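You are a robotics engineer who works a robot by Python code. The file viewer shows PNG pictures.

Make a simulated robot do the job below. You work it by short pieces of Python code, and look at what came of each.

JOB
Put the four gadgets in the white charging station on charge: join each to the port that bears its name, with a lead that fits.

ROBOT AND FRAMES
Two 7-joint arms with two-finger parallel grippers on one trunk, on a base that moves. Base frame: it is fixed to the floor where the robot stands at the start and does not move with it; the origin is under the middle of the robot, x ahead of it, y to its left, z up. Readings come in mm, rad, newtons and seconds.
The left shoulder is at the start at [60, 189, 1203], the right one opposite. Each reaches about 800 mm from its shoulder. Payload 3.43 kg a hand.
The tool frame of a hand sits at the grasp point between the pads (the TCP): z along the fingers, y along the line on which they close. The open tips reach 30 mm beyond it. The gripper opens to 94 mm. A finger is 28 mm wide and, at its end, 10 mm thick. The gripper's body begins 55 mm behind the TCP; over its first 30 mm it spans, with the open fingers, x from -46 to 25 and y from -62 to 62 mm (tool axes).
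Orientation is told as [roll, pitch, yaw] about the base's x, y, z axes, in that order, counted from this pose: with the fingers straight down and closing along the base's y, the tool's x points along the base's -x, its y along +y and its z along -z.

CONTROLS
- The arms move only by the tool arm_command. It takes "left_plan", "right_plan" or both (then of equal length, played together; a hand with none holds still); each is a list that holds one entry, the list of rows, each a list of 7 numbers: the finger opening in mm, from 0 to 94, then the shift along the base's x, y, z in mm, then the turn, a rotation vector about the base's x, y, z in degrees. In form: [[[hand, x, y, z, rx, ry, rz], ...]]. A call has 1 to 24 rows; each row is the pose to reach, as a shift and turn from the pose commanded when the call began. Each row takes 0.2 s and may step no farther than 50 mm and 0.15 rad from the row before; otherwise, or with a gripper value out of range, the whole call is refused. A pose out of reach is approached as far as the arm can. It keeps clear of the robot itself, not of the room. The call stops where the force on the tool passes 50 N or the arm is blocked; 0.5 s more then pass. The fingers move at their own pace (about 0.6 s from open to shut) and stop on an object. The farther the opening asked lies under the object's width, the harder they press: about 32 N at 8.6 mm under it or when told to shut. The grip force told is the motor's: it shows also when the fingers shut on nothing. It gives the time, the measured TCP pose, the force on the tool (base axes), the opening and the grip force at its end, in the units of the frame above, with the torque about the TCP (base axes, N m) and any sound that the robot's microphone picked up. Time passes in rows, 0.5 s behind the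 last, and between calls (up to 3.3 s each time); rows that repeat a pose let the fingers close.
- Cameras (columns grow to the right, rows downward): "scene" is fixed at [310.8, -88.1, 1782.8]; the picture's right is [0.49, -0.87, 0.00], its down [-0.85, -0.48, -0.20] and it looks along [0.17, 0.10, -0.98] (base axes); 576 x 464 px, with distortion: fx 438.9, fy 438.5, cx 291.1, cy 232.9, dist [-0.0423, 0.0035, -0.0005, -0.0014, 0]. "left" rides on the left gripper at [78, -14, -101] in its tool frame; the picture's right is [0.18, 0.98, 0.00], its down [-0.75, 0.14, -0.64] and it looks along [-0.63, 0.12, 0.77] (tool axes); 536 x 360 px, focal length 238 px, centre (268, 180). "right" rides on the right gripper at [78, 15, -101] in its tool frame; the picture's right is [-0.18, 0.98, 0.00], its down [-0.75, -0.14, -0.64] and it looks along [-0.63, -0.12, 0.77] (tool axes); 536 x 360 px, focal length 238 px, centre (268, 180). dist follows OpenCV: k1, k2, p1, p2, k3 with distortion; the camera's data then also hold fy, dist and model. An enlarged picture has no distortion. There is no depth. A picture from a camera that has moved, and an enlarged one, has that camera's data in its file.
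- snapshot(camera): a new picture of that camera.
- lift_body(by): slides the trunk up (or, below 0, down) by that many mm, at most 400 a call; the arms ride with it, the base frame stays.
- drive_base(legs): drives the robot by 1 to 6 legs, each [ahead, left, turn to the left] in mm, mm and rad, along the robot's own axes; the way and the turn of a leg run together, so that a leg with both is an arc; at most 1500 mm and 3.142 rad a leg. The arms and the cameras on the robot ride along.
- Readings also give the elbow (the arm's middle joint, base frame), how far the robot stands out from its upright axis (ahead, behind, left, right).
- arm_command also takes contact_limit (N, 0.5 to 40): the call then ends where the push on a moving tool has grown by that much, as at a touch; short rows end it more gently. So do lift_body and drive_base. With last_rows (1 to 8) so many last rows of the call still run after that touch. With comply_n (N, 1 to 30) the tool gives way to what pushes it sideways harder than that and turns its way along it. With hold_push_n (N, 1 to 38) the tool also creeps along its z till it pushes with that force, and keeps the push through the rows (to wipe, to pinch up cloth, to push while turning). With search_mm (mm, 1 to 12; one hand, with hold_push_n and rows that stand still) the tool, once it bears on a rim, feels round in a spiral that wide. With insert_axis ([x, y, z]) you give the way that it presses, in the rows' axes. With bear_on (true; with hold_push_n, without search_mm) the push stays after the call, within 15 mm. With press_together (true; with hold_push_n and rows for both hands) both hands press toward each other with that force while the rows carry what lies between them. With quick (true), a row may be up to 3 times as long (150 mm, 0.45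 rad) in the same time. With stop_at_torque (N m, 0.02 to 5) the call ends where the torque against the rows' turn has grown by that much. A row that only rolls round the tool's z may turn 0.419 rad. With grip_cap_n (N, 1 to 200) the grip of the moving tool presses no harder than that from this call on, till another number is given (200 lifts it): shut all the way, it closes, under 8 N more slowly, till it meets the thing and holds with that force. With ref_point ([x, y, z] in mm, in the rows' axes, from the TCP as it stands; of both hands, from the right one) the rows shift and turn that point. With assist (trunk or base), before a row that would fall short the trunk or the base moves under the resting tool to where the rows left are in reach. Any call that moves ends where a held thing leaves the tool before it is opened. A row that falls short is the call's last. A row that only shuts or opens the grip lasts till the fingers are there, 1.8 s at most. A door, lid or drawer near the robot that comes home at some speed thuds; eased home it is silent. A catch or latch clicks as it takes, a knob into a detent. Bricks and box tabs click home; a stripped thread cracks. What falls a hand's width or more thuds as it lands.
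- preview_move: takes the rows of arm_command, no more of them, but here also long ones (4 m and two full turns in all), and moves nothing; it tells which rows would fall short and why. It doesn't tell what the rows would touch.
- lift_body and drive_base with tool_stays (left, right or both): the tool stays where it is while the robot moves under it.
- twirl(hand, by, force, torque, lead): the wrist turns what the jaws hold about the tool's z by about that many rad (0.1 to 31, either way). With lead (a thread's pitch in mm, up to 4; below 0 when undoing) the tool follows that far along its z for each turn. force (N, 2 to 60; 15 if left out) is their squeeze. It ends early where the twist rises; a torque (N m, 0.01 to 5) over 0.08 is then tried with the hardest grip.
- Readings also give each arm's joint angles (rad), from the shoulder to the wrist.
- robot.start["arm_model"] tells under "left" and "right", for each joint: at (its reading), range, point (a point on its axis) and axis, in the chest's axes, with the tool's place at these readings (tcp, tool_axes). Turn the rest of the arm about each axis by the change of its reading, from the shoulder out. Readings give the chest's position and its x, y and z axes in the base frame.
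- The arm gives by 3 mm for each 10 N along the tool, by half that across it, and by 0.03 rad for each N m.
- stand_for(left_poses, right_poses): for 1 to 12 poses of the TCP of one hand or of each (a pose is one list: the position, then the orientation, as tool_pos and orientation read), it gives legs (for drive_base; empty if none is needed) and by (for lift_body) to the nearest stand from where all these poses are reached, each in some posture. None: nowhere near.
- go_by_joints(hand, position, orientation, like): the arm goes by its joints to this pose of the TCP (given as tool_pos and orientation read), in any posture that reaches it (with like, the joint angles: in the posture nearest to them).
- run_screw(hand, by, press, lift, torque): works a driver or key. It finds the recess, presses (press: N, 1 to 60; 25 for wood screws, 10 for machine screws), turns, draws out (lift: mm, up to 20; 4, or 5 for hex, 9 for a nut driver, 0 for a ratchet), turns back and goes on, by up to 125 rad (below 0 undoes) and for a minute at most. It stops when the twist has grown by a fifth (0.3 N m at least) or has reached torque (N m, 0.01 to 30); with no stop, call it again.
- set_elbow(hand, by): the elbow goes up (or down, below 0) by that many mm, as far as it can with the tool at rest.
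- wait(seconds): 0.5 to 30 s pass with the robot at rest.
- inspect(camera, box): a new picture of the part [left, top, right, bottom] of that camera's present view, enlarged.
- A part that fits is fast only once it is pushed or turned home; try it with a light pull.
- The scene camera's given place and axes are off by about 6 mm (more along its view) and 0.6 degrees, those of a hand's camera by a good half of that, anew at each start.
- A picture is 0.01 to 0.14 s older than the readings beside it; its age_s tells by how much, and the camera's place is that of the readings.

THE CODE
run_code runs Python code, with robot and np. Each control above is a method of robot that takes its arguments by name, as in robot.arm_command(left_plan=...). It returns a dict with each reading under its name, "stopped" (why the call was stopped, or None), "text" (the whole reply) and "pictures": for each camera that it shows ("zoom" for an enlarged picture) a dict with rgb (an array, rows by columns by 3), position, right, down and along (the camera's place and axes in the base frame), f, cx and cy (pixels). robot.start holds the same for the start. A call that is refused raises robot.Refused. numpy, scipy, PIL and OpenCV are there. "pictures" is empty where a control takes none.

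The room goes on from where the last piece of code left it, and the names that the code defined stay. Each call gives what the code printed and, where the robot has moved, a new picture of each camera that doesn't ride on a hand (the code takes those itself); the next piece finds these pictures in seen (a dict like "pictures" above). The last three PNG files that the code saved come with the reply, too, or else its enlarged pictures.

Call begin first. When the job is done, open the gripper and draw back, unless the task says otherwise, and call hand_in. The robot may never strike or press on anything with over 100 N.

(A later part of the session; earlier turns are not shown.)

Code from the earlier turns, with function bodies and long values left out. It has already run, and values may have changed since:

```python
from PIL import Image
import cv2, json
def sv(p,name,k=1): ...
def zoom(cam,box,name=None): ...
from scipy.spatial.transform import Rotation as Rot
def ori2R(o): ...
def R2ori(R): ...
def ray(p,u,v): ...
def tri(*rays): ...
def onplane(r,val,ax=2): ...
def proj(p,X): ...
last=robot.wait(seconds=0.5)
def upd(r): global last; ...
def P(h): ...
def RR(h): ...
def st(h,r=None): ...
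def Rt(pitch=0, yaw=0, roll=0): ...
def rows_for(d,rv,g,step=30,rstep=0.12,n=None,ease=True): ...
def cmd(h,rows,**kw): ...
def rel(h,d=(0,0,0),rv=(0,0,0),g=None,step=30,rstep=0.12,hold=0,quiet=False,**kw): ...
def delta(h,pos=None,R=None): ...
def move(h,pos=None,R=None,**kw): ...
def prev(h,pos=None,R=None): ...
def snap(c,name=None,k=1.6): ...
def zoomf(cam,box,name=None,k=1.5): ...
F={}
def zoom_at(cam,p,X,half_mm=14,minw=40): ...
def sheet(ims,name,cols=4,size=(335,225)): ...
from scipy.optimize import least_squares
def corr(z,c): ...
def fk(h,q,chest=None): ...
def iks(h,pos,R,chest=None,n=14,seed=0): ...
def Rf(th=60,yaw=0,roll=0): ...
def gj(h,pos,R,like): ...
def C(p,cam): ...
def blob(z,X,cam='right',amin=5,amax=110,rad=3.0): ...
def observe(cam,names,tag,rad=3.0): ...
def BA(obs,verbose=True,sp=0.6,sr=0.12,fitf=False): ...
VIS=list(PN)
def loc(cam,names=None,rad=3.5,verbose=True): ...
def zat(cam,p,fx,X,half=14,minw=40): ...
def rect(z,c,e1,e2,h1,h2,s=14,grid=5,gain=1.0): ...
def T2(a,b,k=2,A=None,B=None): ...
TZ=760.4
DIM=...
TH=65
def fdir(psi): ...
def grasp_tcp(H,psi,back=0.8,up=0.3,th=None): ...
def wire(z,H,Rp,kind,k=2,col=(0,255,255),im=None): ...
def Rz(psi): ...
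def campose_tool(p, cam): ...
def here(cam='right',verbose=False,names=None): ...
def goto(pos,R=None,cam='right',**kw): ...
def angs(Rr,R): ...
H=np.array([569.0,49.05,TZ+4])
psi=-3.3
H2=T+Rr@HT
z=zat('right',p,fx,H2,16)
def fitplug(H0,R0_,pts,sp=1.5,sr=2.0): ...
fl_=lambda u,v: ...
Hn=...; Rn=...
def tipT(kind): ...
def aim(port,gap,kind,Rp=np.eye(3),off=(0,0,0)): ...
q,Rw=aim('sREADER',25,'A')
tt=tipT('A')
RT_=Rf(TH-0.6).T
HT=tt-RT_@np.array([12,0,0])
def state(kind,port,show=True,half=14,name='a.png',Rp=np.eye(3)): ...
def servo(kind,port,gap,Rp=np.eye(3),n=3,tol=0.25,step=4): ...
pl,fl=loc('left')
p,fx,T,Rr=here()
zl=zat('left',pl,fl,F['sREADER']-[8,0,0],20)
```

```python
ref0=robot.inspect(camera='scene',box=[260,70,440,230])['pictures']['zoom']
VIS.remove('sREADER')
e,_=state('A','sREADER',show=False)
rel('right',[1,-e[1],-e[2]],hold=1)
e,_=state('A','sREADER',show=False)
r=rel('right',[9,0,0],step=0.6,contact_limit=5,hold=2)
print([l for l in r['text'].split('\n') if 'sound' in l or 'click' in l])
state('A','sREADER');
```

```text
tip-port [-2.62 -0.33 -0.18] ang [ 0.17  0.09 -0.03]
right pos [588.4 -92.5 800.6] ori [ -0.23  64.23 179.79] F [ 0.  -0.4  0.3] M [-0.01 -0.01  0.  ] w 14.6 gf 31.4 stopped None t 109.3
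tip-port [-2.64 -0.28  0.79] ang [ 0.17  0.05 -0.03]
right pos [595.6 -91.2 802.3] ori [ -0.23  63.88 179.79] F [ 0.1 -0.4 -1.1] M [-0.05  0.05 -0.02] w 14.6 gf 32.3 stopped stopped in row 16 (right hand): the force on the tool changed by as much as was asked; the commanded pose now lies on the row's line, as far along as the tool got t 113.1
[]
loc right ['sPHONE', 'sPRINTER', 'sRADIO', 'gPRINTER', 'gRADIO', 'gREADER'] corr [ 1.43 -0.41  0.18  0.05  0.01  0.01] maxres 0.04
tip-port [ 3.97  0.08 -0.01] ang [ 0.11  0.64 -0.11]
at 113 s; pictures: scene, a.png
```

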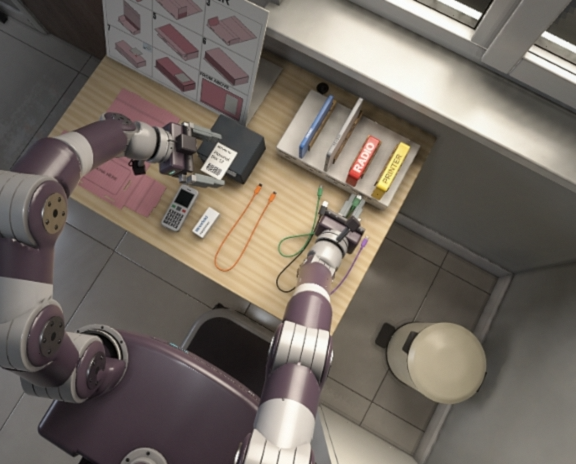

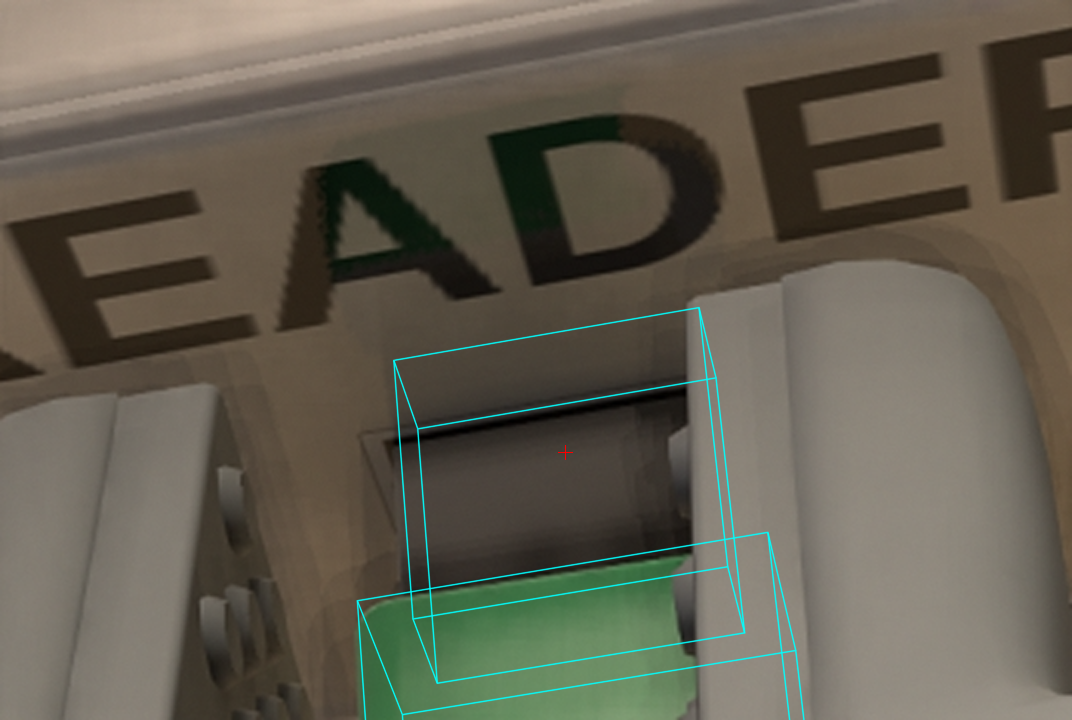

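```python
def snd(r): 
    x=[l for l in r['text'].split('\n') if any(k in l.lower() for k in('sound','click','heard','microphone','thud','sank','search','felt'))]
    if x: print(x)
r=rel('right',[11,0,0],step=0.6,contact_limit=15,hold=2); snd(r)
state('A','sREADER');
```

```text
right pos [602.5 -91.1 801.9] ori [  0.11  63.37 179.91] F [-11.59  -1.39   1.72] M [-0.03  0.15 -0.07] w 14.5 gf 32.4 stopped None t 117.5
loc right ['sPHONE', 'sPRINTER', 'sRADIO', 'gPRINTER', 'gRADIO', 'gREADER'] corr [-0.71 -1.37  0.12 -0.03  0.02 -0.01] maxres 0.04
tip-port [10.39 -0.23 -0.62] ang [-0.01  1.   -0.13]
at 117 s; pictures: scene, a.png
```

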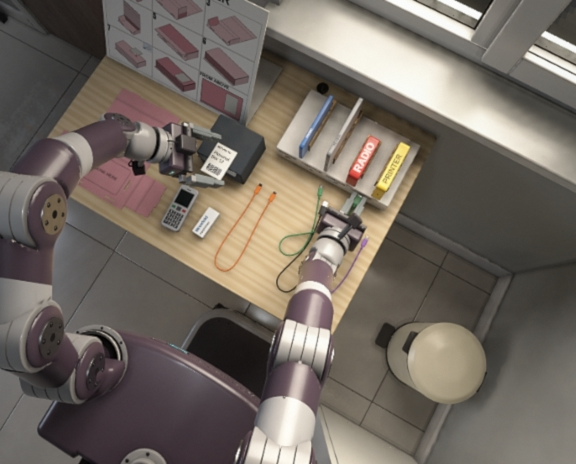

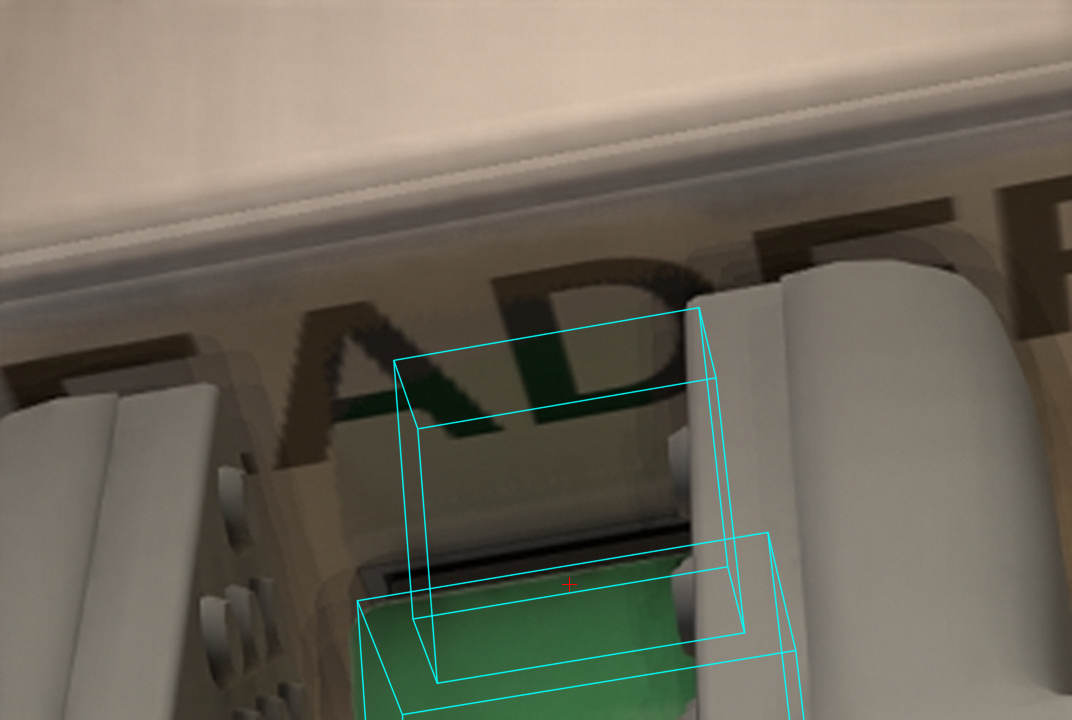

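```python
for i in range(3):
    r=rel('right',[1.5,0,0],step=0.5,hold=2); snd(r)
    state('A','sREADER',show=(i==2))
    if r['right_mean force'][0]<-19: break
def shift_scene(ref,box,roi):
    z=robot.inspect(camera='scene',box=box)['pictures']['zoom']; out=[]
    for (a,b,c,d) in roi:
        g0=ref['rgb'][b:d,a:c].astype(np.float32).mean(2); g1=z['rgb'][b-12:d+12,a-12:c+12].astype(np.float32).mean(2)
        m=cv2.matchTemplate(g1,g0,cv2.TM_CCOEFF_NORMED); j,i=np.unravel_index(m.argmax(),m.shape); out.append((int(i-12),int(j-12),round(float(m.max()),2)))
    return out
ROI=[(150,45,200,90),(455,200,500,245),(145,160,195,210),(220,180,270,230),(300,205,365,290),(380,235,445,325)]
print(shift_scene(ref0,[260,70,440,230],ROI))
```

```text
right pos [603.5 -90.1 800.7] ori [  0.06  63.6  179.97] F [-10.09  -1.91   2.4 ] M [-0.03  0.12 -0.02] w 14.5 gf 31.6 stopped None t 118.6
['heard: snap']
tip-port [11.51 -0.21 -0.63] ang [-0.04  0.93 -0.21]
right pos [604.6 -91.8 801.7] ori [   0.17   63.37 -180.08] F [-11.48  -2.25   1.16] M [-0.03  0.19 -0.06] w 14.5 gf 32.2 stopped None t 119.7
tip-port [12.41 -0.24 -0.77] ang [-0.06  1.17 -0.16]
right pos [604.7 -91.9 801.4] ori [   0.17   63.37 -180.08] F [-14.24  -1.21   3.07] M [-0.02  0.22 -0.05] w 14.5 gf 32.3 stopped None t 120.8
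loc right ['sPHONE', 'sPRINTER', 'sRADIO', 'gPRINTER', 'gRADIO', 'gREADER'] corr [-0.36 -1.8  -0.68  0.01  0.01 -0.01] maxres 0.04
tip-port [12.53 -0.29 -1.02] ang [-0.04  1.16 -0.12]
[(0, 0, 1.0), (0, 0, 1.0), (0, 0, 1.0), (0, 0, 1.0), (0, 0, 1.0), (0, 0, 1.0)]
at 121 s; pictures: scene, a.png
```

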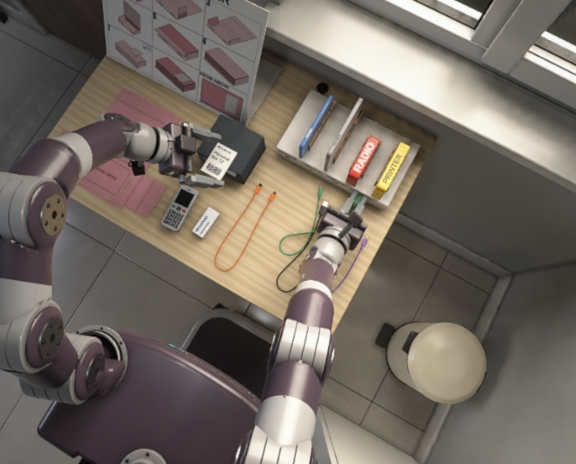

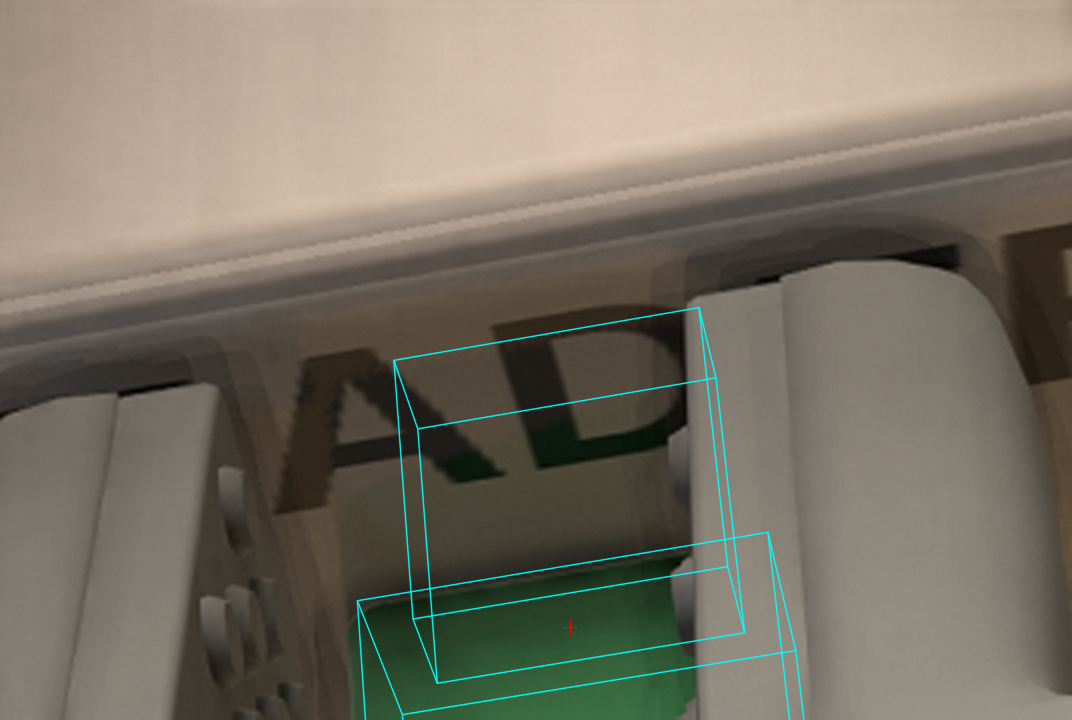

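```python
r=rel('right',[-4,0,0.5],step=1,hold=2); snd(r)
r=rel('right',[-1,0,0],step=0.5,hold=3); snd(r); state('A','sREADER',show=False)
r=rel('right',[0.5,0,0],g=28,hold=3); snd(r)
rel('right',[-12,0,14],step=5)
rel('right',[-25,0,30],step=12)
p,fx,T,Rr=here(verbose=True)
z=zat('right',p,fx,F['sREADER']-[12,0,0],22); Image.fromarray(wire(z,F['sREADER'],np.eye(3),'A')).save('a.png')
move('right',[520,-130,900],Rf(TH,-15))
zoomf('scene',[230,160,390,320],'b.png',1.8);
```

```text
right pos [604.7 -91.9 801.3] ori [  0.11  63.31 180.02] F [-6.76 -1.86  0.13] M [-0.07  0.14 -0.06] w 14.5 gf 32.0 stopped None t 122.3
right pos [604.7 -92.  801.3] ori [  0.    63.31 179.97] F [-4.54 -1.33 -0.76] M [-0.03  0.19 -0.06] w 14.5 gf 31.3 stopped None t 123.4
tip-port [12.61 -0.26 -1.  ] ang [ 0.03  0.94 -0.06]
right pos [604.3 -90.8 800.4] ori [ -0.23  63.66 179.91] F [-2.33  0.88 -0.08] M [0.   0.02 0.05] w 28.3 gf 0.1 stopped None t 125.0
right pos [594.4 -90.8 816.4] ori [ -0.29  63.66 179.62] F [ 0.3  0.2 -0.7] M [-0.01  0.01 -0.01] w 28.2 gf 0.0 stopped None t 126.3
right pos [569.1 -91.3 844.4] ori [ -0.29  63.66 179.62] F [-0.4 -0.8 -0.4] M [ 0.01 -0.04 -0.01] w 28.2 gf 0.1 stopped None t 127.6
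loc right ['sPHONE', 'sPRINTER', 'sRADIO', 'gPRINTER', 'gRADIO', 'gPHONE', 'gREADER'] corr [ 0.49 -0.93  0.16  0.02 -0.06  0.04] maxres 0.05
right pos [ 520.1 -130.6  901. ] ori [  0.29  65.15 165.24] F [-0.9  0.1  0.8] M [-0.02  0.01  0.01] w 28.2 gf 0.1 stopped None t 128.8
at 129 s; pictures: scene, a.png, b.png
```

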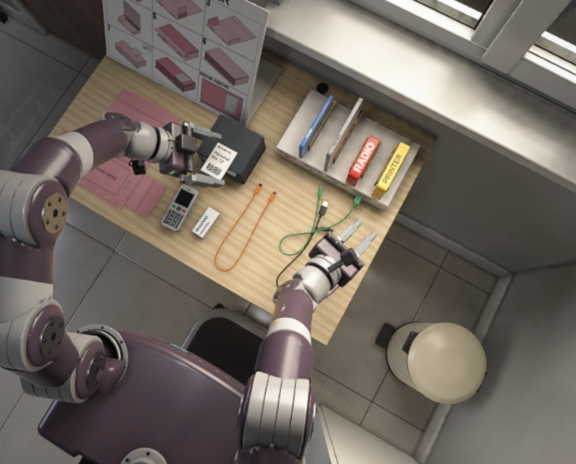

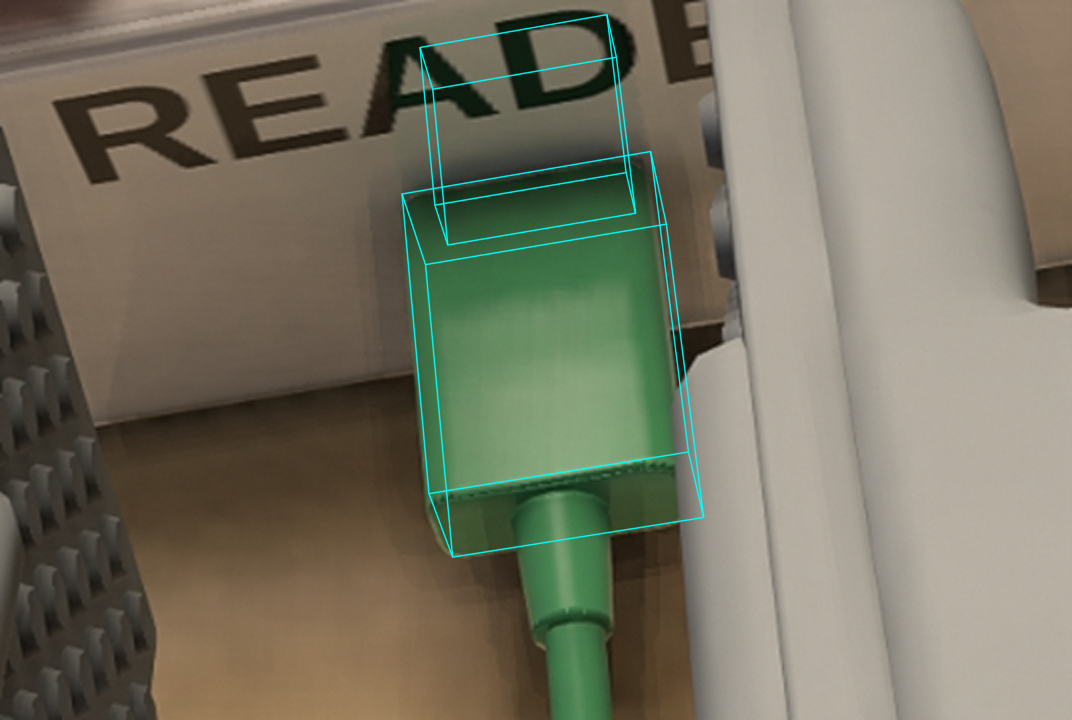

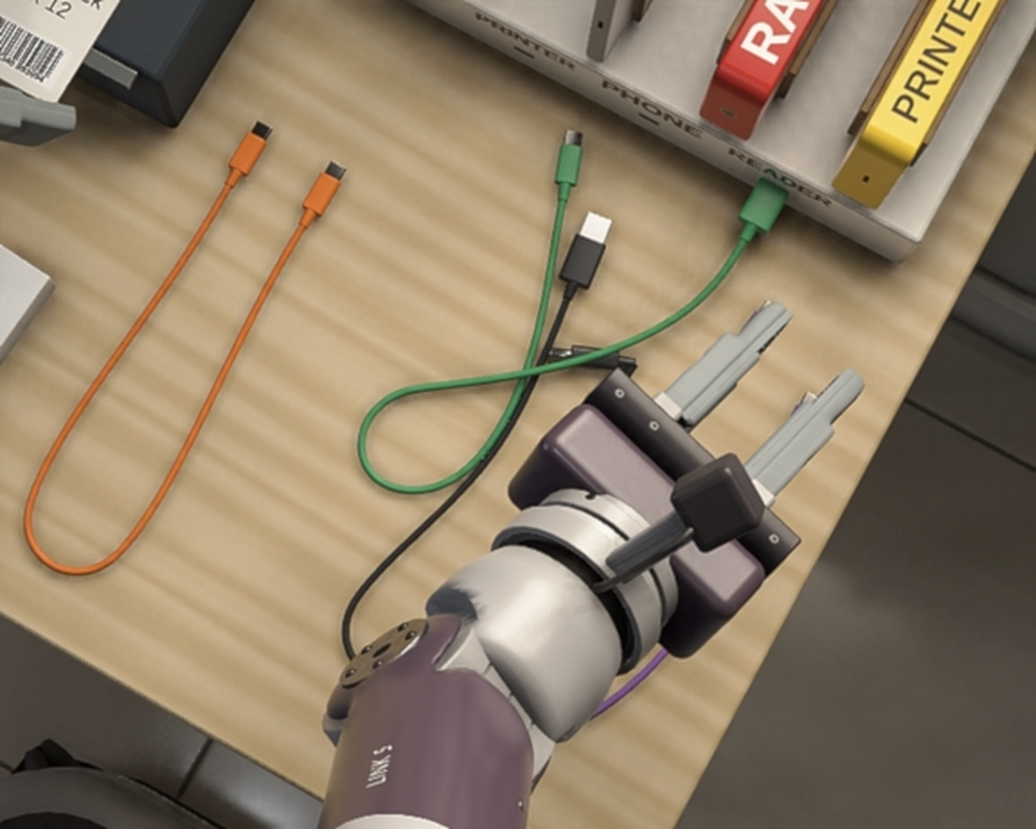

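```python
def top(cam,c,half,zp=765,s=8,name='a.png',grid=10,pf=None):
    p,fx=pf or loc(cam,verbose=False)
    z=zat(cam,p,fx,[c[0],c[1],zp],half*1.15)
    im=rect(z,[c[0],c[1],zp],[0,-1,0],[1,0,0],half*1.3,half,s=s,grid=grid)
    if name: Image.fromarray(im).save(name)
    return z,im
move('right',[520,-20,860],Rf(TH-10,0),g=94)
snap('right','b.png')
top('right',[570,-25],55,s=7);
```

```text
right pos [520.  -19.2 860.4] ori [ -0.4   55.23 179.68] F [ 0.3 -0.4 -0.3] M [ 0.01  0.01 -0.01] w 93.9 gf 0.0 stopped None t 130.0
at 130 s; pictures: scene, b.png, a.png
```

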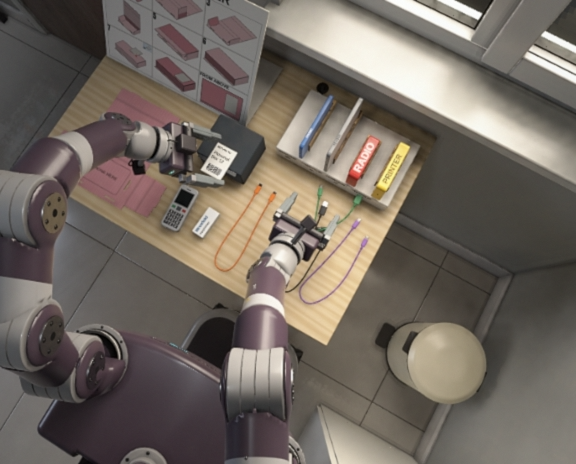

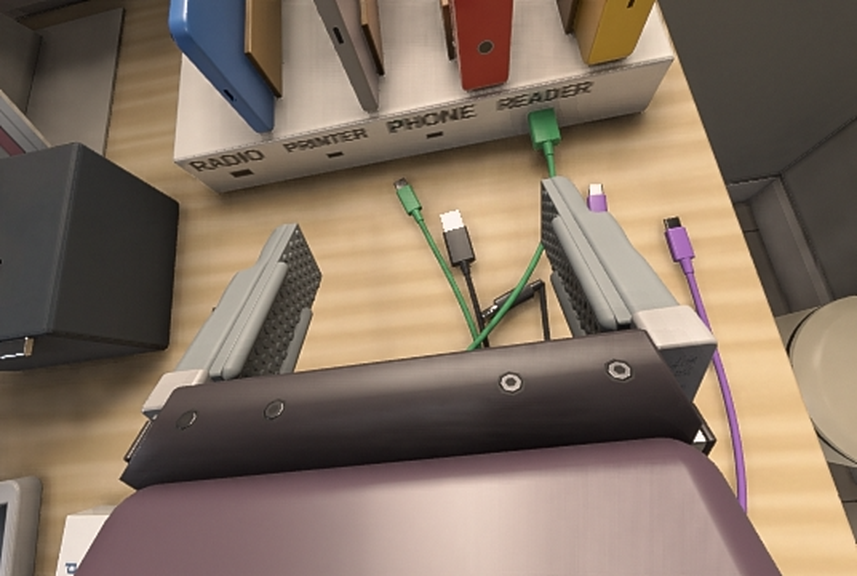

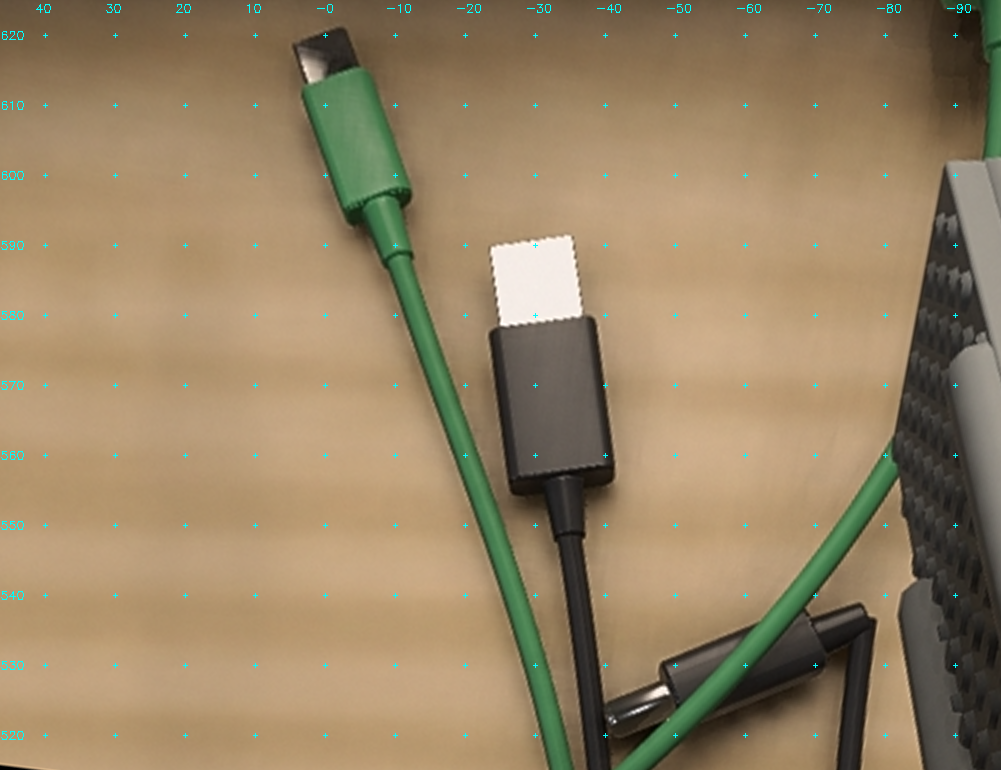

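```python
def descend(maxd=9,lim=3):
    return rel('right',[0,0,-maxd],step=0.5,contact_limit=lim)
def go_grasp(H,psi,back=0.6,g=22,hover=9,th=None):
    q=grasp_tcp(H,psi,back=back,th=th); R=Rf(th or TH,psi)
    move('right',q+[0,0,25],R,g=g,step=20)
    goto(q+[0,0,hover],R,step=8,hold=1,quiet=True)
    p,fx,T,Rr=here(); print('hover err',T-q,angs(Rr,R),last['right_joint angles']); return q
Hg=np.array([614,-1.3,TZ+2.9])
q=go_grasp(np.array([614,-3,0]),8,back=-3,g=19)
p,fx,T,Rr=here(); z=zat('right',p,fx,Hg-[10,5,0],26); Image.fromarray(wire(z,Hg,Rz(20),'C')).save('a.png')
```

```text
right pos [583.6  -6.2 809.6] ori [   0.46   64.8  -171.54] F [ 0.1 -0.2  1.4] M [0.01 0.02 0.  ] w 19.3 gf 0.1 stopped None t 131.4
hover err [ 0.77 -0.78  9.68] [-0.16  0.13 -0.07] [-0.433, 0.538, 1.374, 0.761, -2.716, 0.693, -0.209]
at 132 s; pictures: scene, a.png
```

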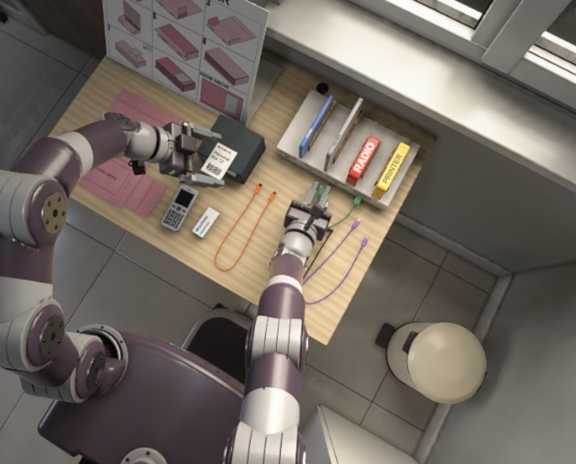

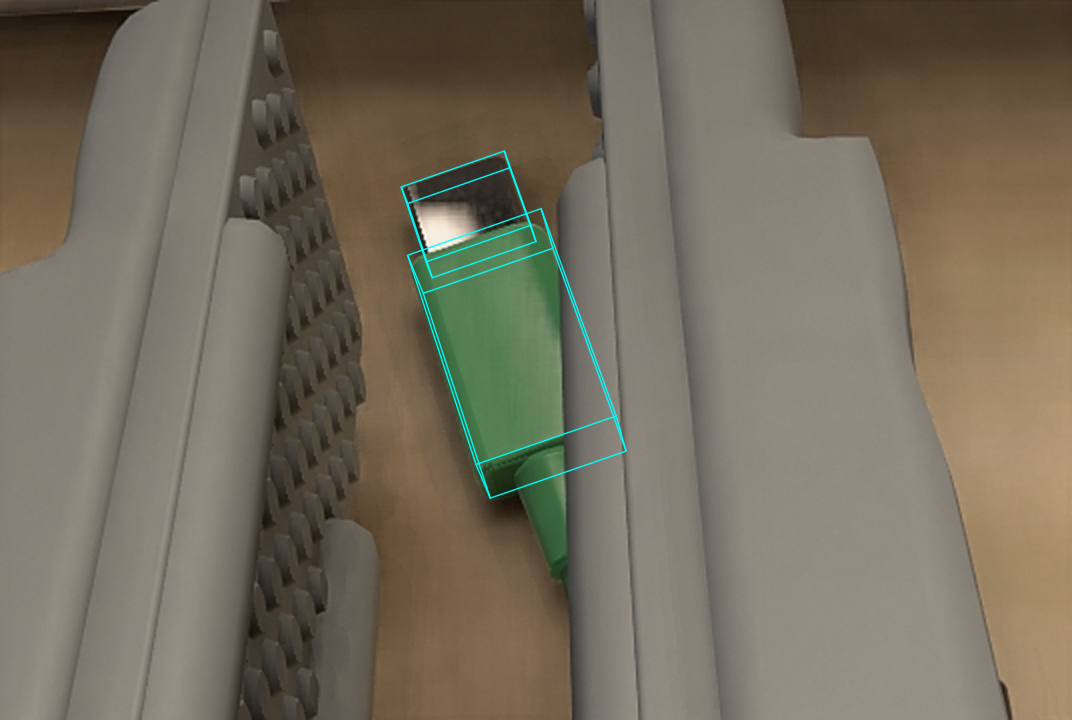

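```python
descend(12)
p,fx,T,Rr=here(); print(T-q)
if T[2]-q[2]<1.5:
    rel('right',[0,0,0.3],g=0,hold=4)
    rel('right',[-5,3,8],step=4)
    snap('right','a.png')
    d=np.array([548,18,0])-np.array([614,-3,0])-[-5,3,0]; d[2]=0
    rel('right',d,[0,0,np.radians(-3)],step=8)
    snap('right','b.png')
```

```text
right pos [583.5  -7.9 783.9] ori [   0.46   64.8  -171.66] F [ 1.2 -0.8  0.8] M [-0.02 -0.03 -0.06] w 19.3 gf 0.2 stopped stopped in row 24 (right hand): the force on the tool changed by as much as was asked; the commanded pose now lies on the row's line, as far along as the tool got t 137.6
[ 0.47 -0.58 -0.2 ]
right pos [583.4  -7.7 784.2] ori [   0.06   65.37 -171.89] F [ 0.3  -0.6   2.12] M [-0.01 -0.02 -0.02] w 9.5 gf 32.5 stopped None t 138.9
right pos [578.   -3.2 792.9] ori [   0.17   65.2  -171.89] F [0.1 0.2 0.3] M [0.   0.   0.01] w 9.5 gf 32.6 stopped None t 139.8
right pos [516.7  15.3 794.5] ori [   0.4    65.03 -174.24] F [1.4 0.2 0.1] M [0.02 0.   0.01] w 9.5 gf 31.3 stopped None t 141.8
at 142 s; pictures: scene, a.png, b.png
```

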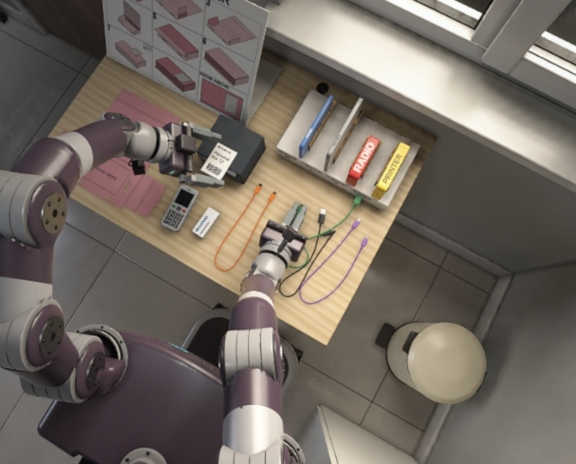

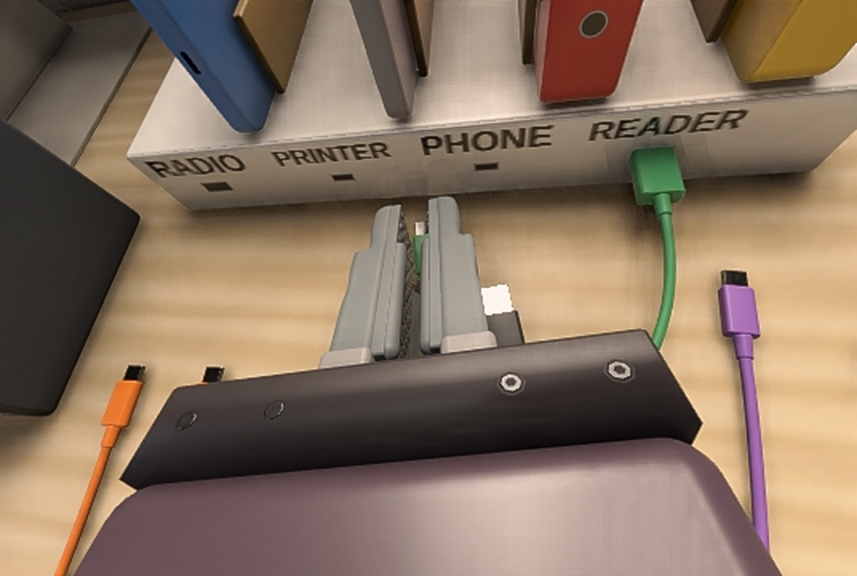

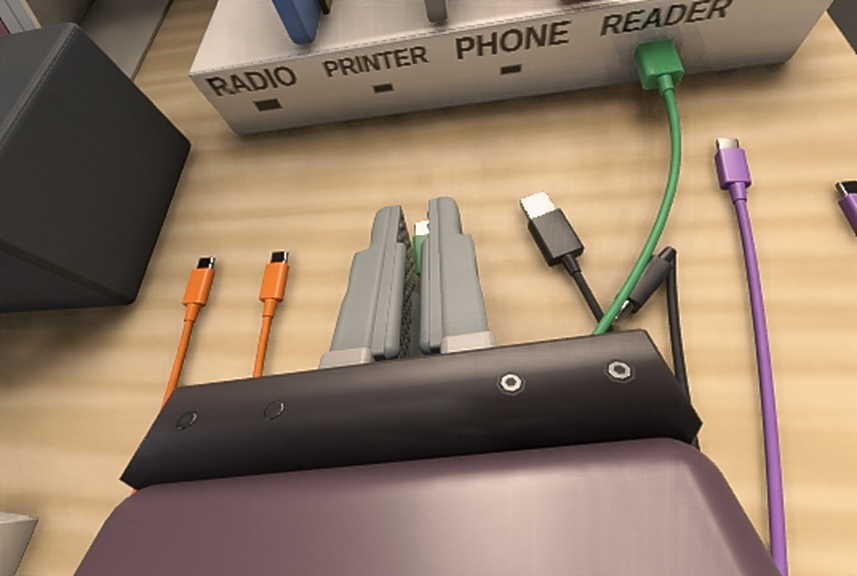

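```python
rel('right',[0,0,-11],step=1,contact_limit=3)
rel('right',[0,0,0.3],g=24,hold=3)
rel('right',[0,0,20],step=6)
move('right',[480,-10,880],Rf(50,0),g=94)
snap('right','b.png')
top('right',[530,-25],65,s=6); print(last['right_joint angles'])
```

```text
right pos [517.1  14.  786.9] ori [   0.4    65.03 -174.24] F [ 0.6 -0.3  0.7] M [-0.01 -0.03 -0.01] w 9.5 gf 31.9 stopped stopped in row 11 (right hand): the force on the tool changed by as much as was asked; the commanded pose now lies on the row's line, as far along as the tool got t 144.4
right pos [516.6  14.1 786.6] ori [   0.57   64.86 -174.29] F [-0.05 -0.29 -0.07] M [-0.04 -0.03  0.01] w 24.4 gf 0.1 stopped None t 145.6
right pos [518.3  13.8 807.3] ori [   0.46   64.86 -174.29] F [-0.5  0.5 -0.6] M [-0.01  0.04 -0.03] w 24.4 gf 0.0 stopped None t 146.9
right pos [479.1 -11.  878.2] ori [ -0.74  50.08 179.34] F [ 0.1 -0.5 -0.4] M [ 0.01  0.02 -0.03] w 93.7 gf 0.1 stopped None t 148.0
[-0.602, -0.028, 1.286, 1.396, -2.112, 0.531, -0.541]
at 148 s; pictures: scene, b.png, a.png
```

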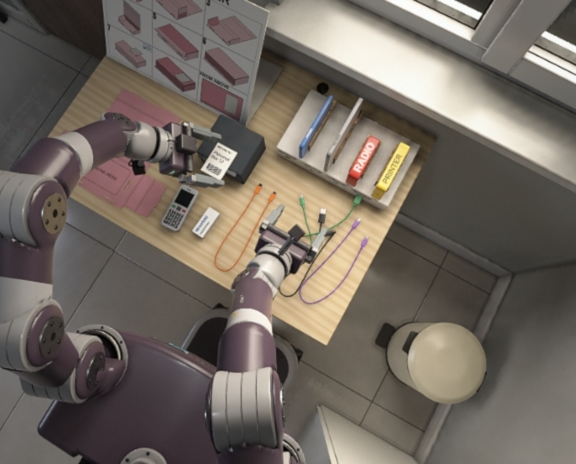

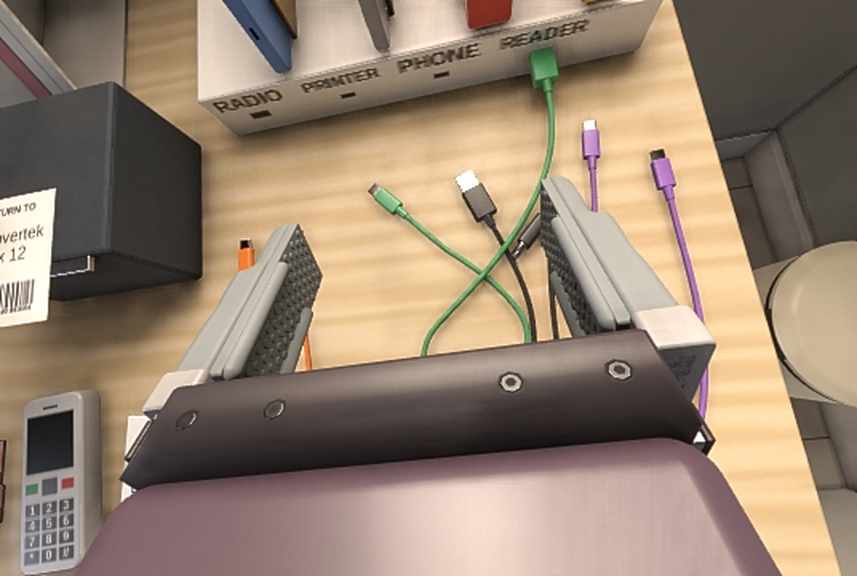

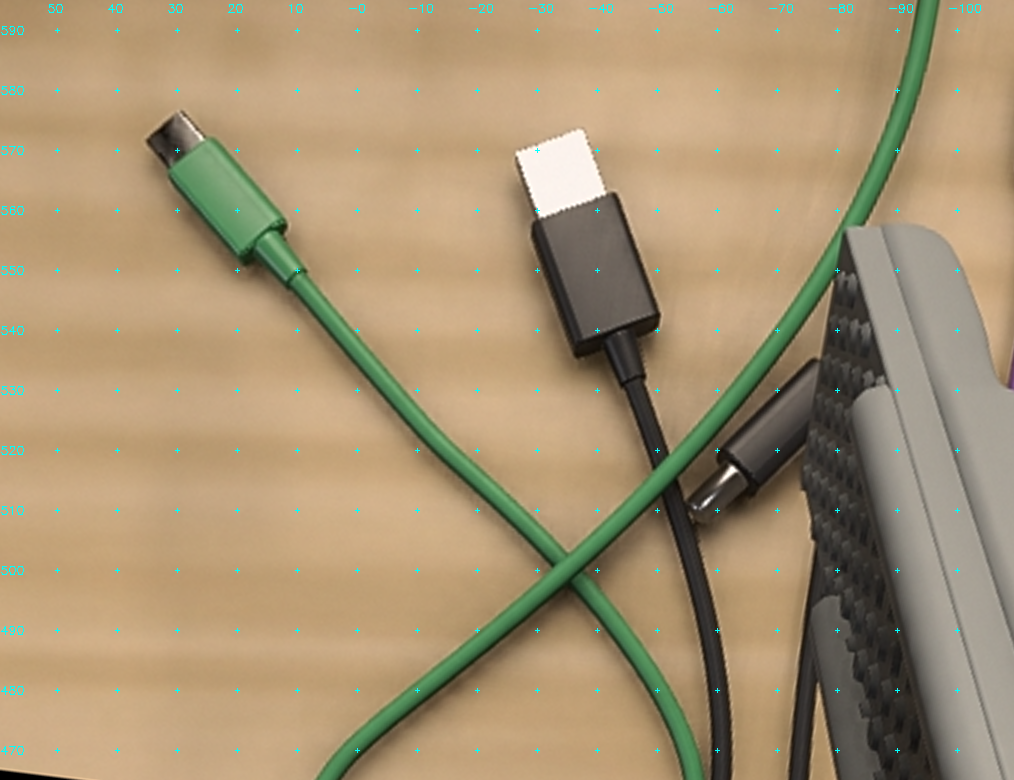

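```python
Hk=np.array([560.3,-36.2,TZ+4]); psi=8
H=np.array([561.1,-39.2,TZ+4])
q=go_grasp(H,psi,back=1.0,g=29,hover=11)
p,fx,T,Rr=here(); z=zat('right',p,fx,Hk-[8,3,0],26); Image.fromarray(wire(z,Hk,Rz(20),'A')).save('a.png')
```

```text
right pos [526.6 -43.1 812.4] ori [   0.11   64.8  -172.46] F [0.2 0.6 0.5] M [-0.01 -0.02  0.01] w 29.0 gf 0.1 stopped None t 149.5
hover err [0.68 0.39 9.76] [-0.02  0.09  0.12] [-0.403, 0.353, 1.494, 1.016, -2.829, 0.867, -0.094]
at 151 s; pictures: scene, a.png
```

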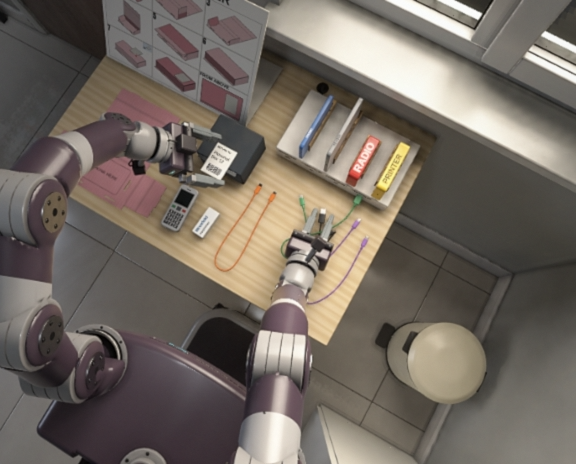

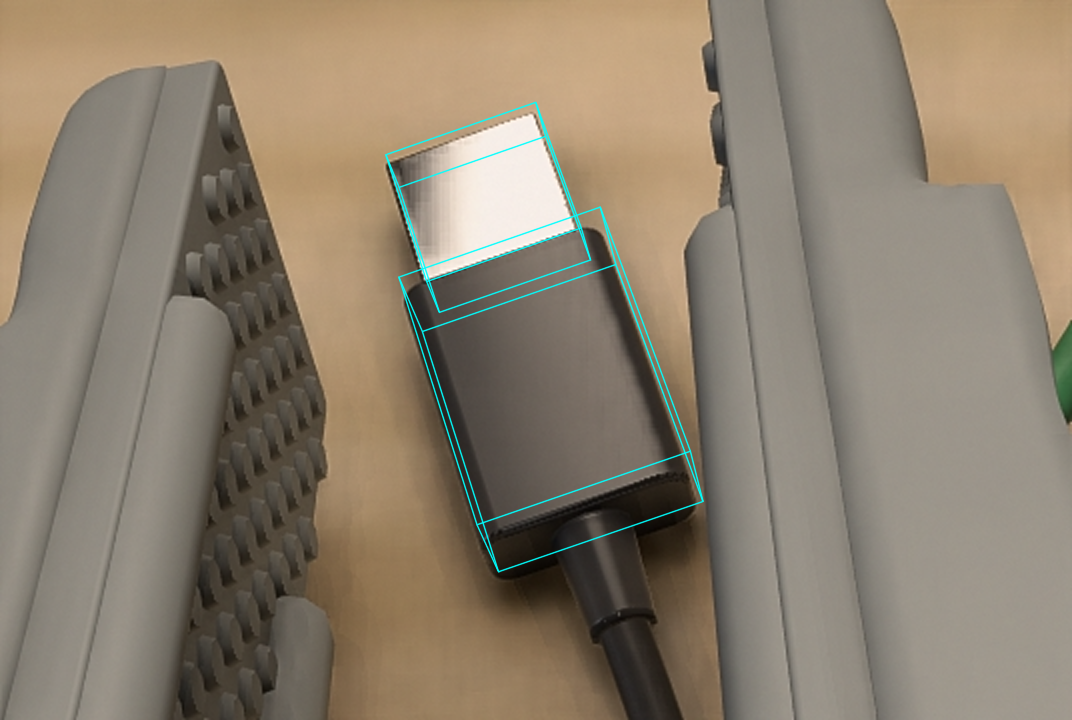

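```python
q=q-fdir(8)*0.9
rel('right',[-1.6,-0.5,-3],step=1.5)
descend(10)
p,fx,T,Rr=here(); print(T-q)
if T[2]-q[2]<1.0:
    rel('right',[0,0,0.25],g=0,hold=4)
    p,fx,T,Rr=here(verbose=True); print(T-q)
    Hh=T+Rr@np.array([-4.7,0.6,40.25]); Hh[2]=TZ+4
    z=zat('right',p,fx,Hh,16); Image.fromarray(wire(z,Hh,Rz(8),'A')).save('a.png')
```

```text
right pos [524.4 -43.1 792.1] ori [   0.06   64.86 -171.83] F [ 1.1 -0.3 -0.5] M [ 0.01 -0.01  0.03] w 29.0 gf 0.1 stopped None t 151.4
right pos [525.5 -43.2 785.2] ori [   0.06   64.92 -171.83] F [ 0.1  0.  -1.1] M [-0.01  0.01 -0.01] w 29.1 gf 0.0 stopped stopped in row 19 (right hand): the force on the tool changed by as much as was asked; the commanded pose now lies on the row's line, as far along as the tool got t 155.6
[-0.21 -0.18 -0.21]
right pos [525.4 -43.  785.5] ori [   0.17   64.86 -171.72] F [0.02 0.06 1.22] M [ 0.02 -0.02  0.02] w 14.4 gf 32.1 stopped None t 157.0
loc right ['sPHONE', 'sPRINTER', 'sRADIO'] corr [-0.72 -0.82 -0.43  0.    0.02  0.02] maxres 0.04
[-0.31 -0.01  0.04]
at 157 s; pictures: scene, a.png
```

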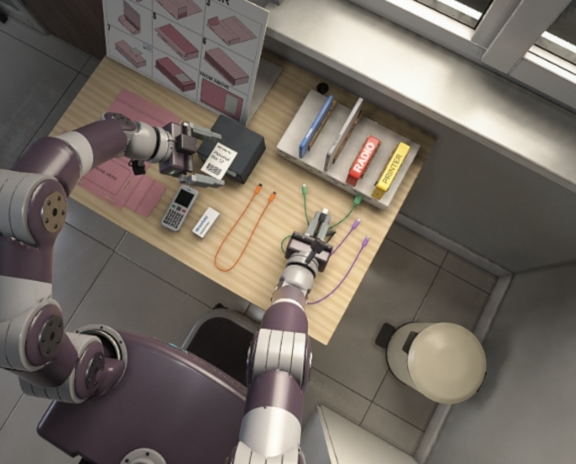

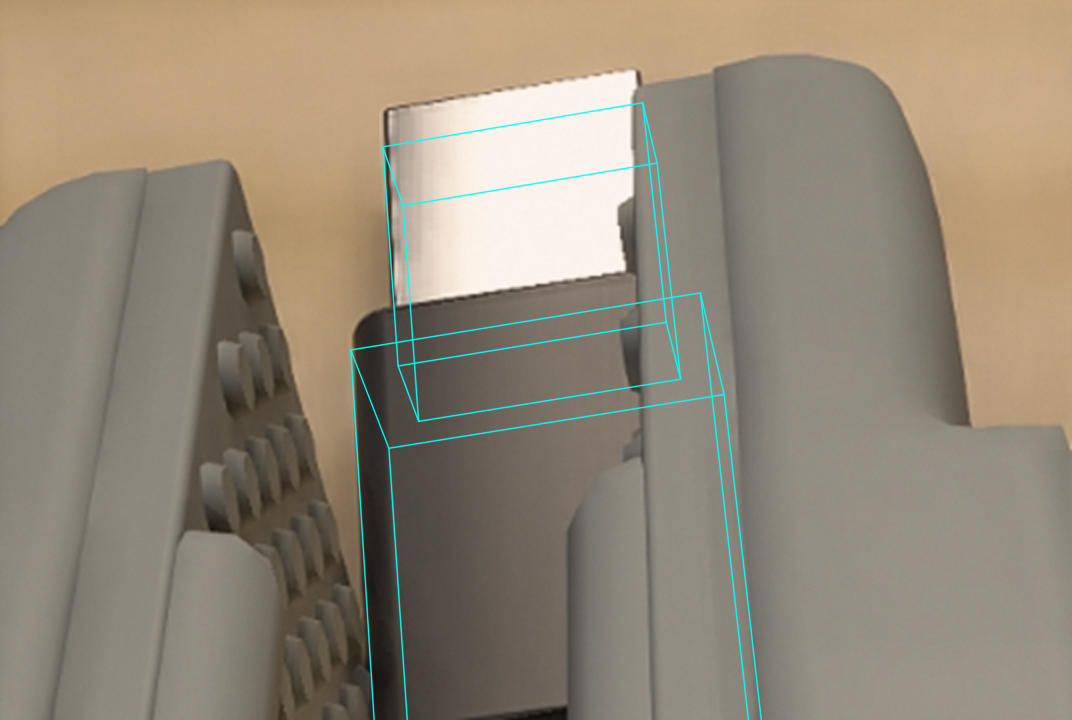

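```python
def set_from_corner(z,uv,kind,T,Rr,zc=None,th=None):
    """plug lies on the table in the grip; uv = left top front corner of the metal (2x picture)"""
    global HT,RT_
    D=DIM[kind]; X=onplane(ray(z,uv[0]/2,uv[1]/2),TZ+D['T']/2+D['t']/2)
    yv=-Rr[:,1]; xv=np.cross(yv,[0,0,1]); xv/=np.linalg.norm(xv); Rp=np.column_stack([xv,yv,np.cross(xv,yv)])
    Hh=X-Rp@np.array([D['l'],D['w']/2,D['t']/2]); HT=Rr.T@(Hh-T); RT_=Rr.T@Rp; print('HT',HT)
set_from_corner(z,(386,109),'A',T,Rr)
def check(kind,half=14,halfl=16):
    p,fx,T,Rr=here(verbose=True); H2=T+Rr@HT
    z=zat('right',p,fx,H2+Rr@RT_[:,0]*3,half); Image.fromarray(wire(z,H2,Rr@RT_,kind)).save('a.png')
    pl,fl=loc('left'); zl=zat('left',pl,fl,H2,halfl); Image.fromarray(wire(zl,H2,Rr@RT_,kind)[::-1,::-1]).save('b.png')
    return z,zl,T,Rr
rel('right',[12,8,16],step=4)
rel('right',[10,65,8],[0,0,np.radians(-8)],step=7)
z,zl,T,Rr=check('A')
```

```text
HT [-4.17  0.92 42.3 ]
right pos [538.6 -35.1 802.6] ori [   0.17   64.86 -171.72] F [-0.8 -0.4  0.7] M [0. 0. 0.] w 14.4 gf 31.8 stopped None t 158.6
right pos [547.1  30.4 808.6] ori [   0.46   65.2  -179.51] F [-0.2  0.8 -0.2] M [-0.03  0.   -0.01] w 14.4 gf 32.1 stopped None t 161.2
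loc right ['sPHONE', 'sPRINTER', 'sRADIO', 'gPHONE'] corr [-0.57 -1.52  0.09  0.02  0.    0.  ] maxres 0.03
loc left ['sPHONE', 'sPRINTER', 'gPRINTER', 'gRADIO', 'gPHONE', 'gREADER'] corr [ 0.56  0.2  -0.2  -0.   -0.09 -0.08] maxres 0.07
at 161 s; pictures: scene, a.png, b.png
```

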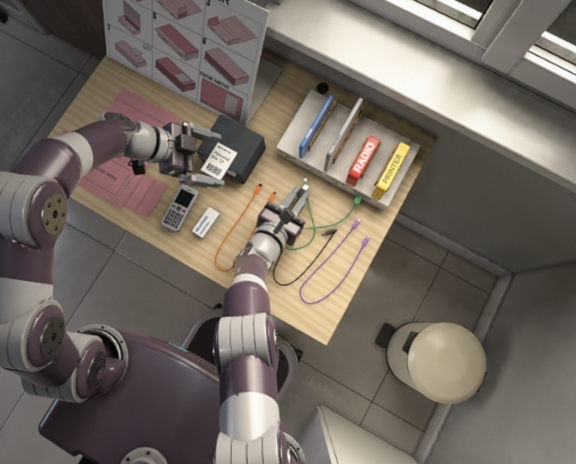

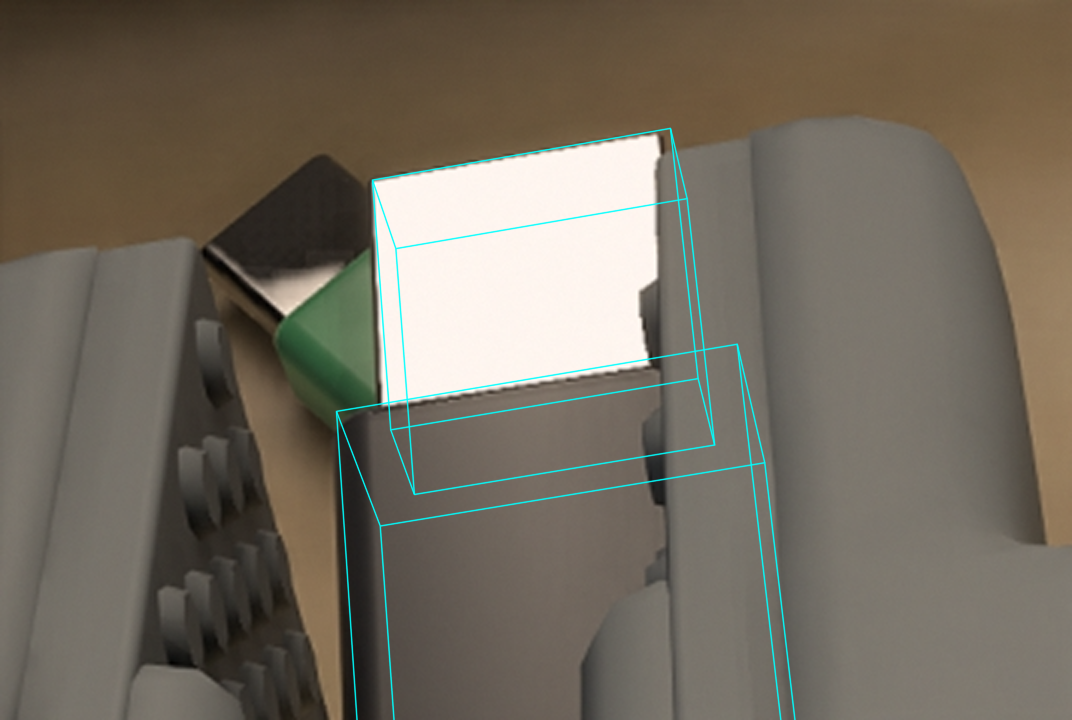

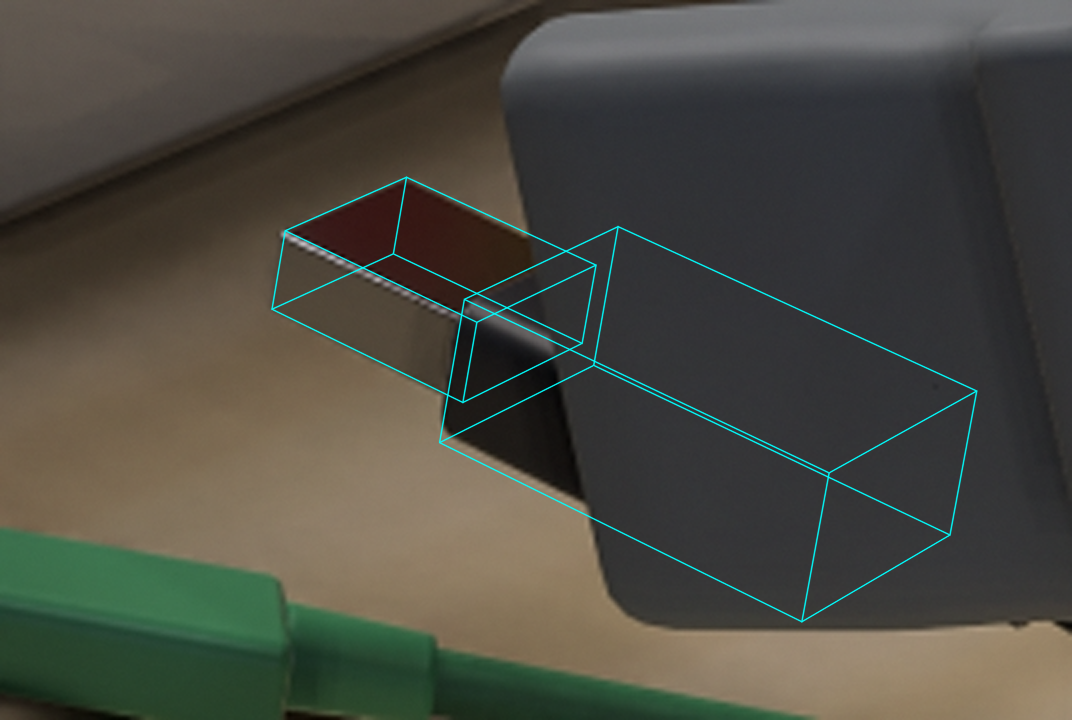

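```python
rel('left',[-10,45,25])
q,Rw=aim('sRADIO',22,'A')
move('right',q+[0,0,8],Rw,step=8); print(last['right_joint angles'])
servo('A','sRADIO',12,n=1)
VIS.remove('sRADIO')
servo('A','sRADIO',3.5,tol=0.4)
state('A','sRADIO');
```

```text
left pos [501.4 271.7 931. ] ori [ -0.69 -42.28 -54.77] F [ 0.5 -0.4  1.3] M [-0.01  0.01  0.  ] w 93.7 gf 0.0 stopped None t 162.0
right pos [567.7 105.6 809.7] ori [ -0.34  64.86 179.79] F [-0.1  0.  -0.7] M [ 0.01 -0.01  0.04] w 14.4 gf 31.7 stopped None t 164.4
[-0.742, 0.749, 1.037, 0.771, -2.059, 0.763, -0.564]
tip-port [-21.76  -1.33   9.18] ang [0.18 0.04 0.06]
tip-port [-11.14   0.66  -0.93] ang [0.17 0.08 0.14]
tip-port [-4.25 -0.5   0.01] ang [0.18 0.07 0.05]
tip-port [-3.06  0.06 -0.26] ang [0.12 0.1  0.03]
loc right ['sPHONE', 'sPRINTER', 'gPHONE'] corr [ 0.07 -0.93  0.02 -0.03 -0.03  0.02] maxres 0.03
tip-port [-3.05  0.06 -0.29] ang [0.11 0.1  0.04]
at 167 s; pictures: scene, a.png
```

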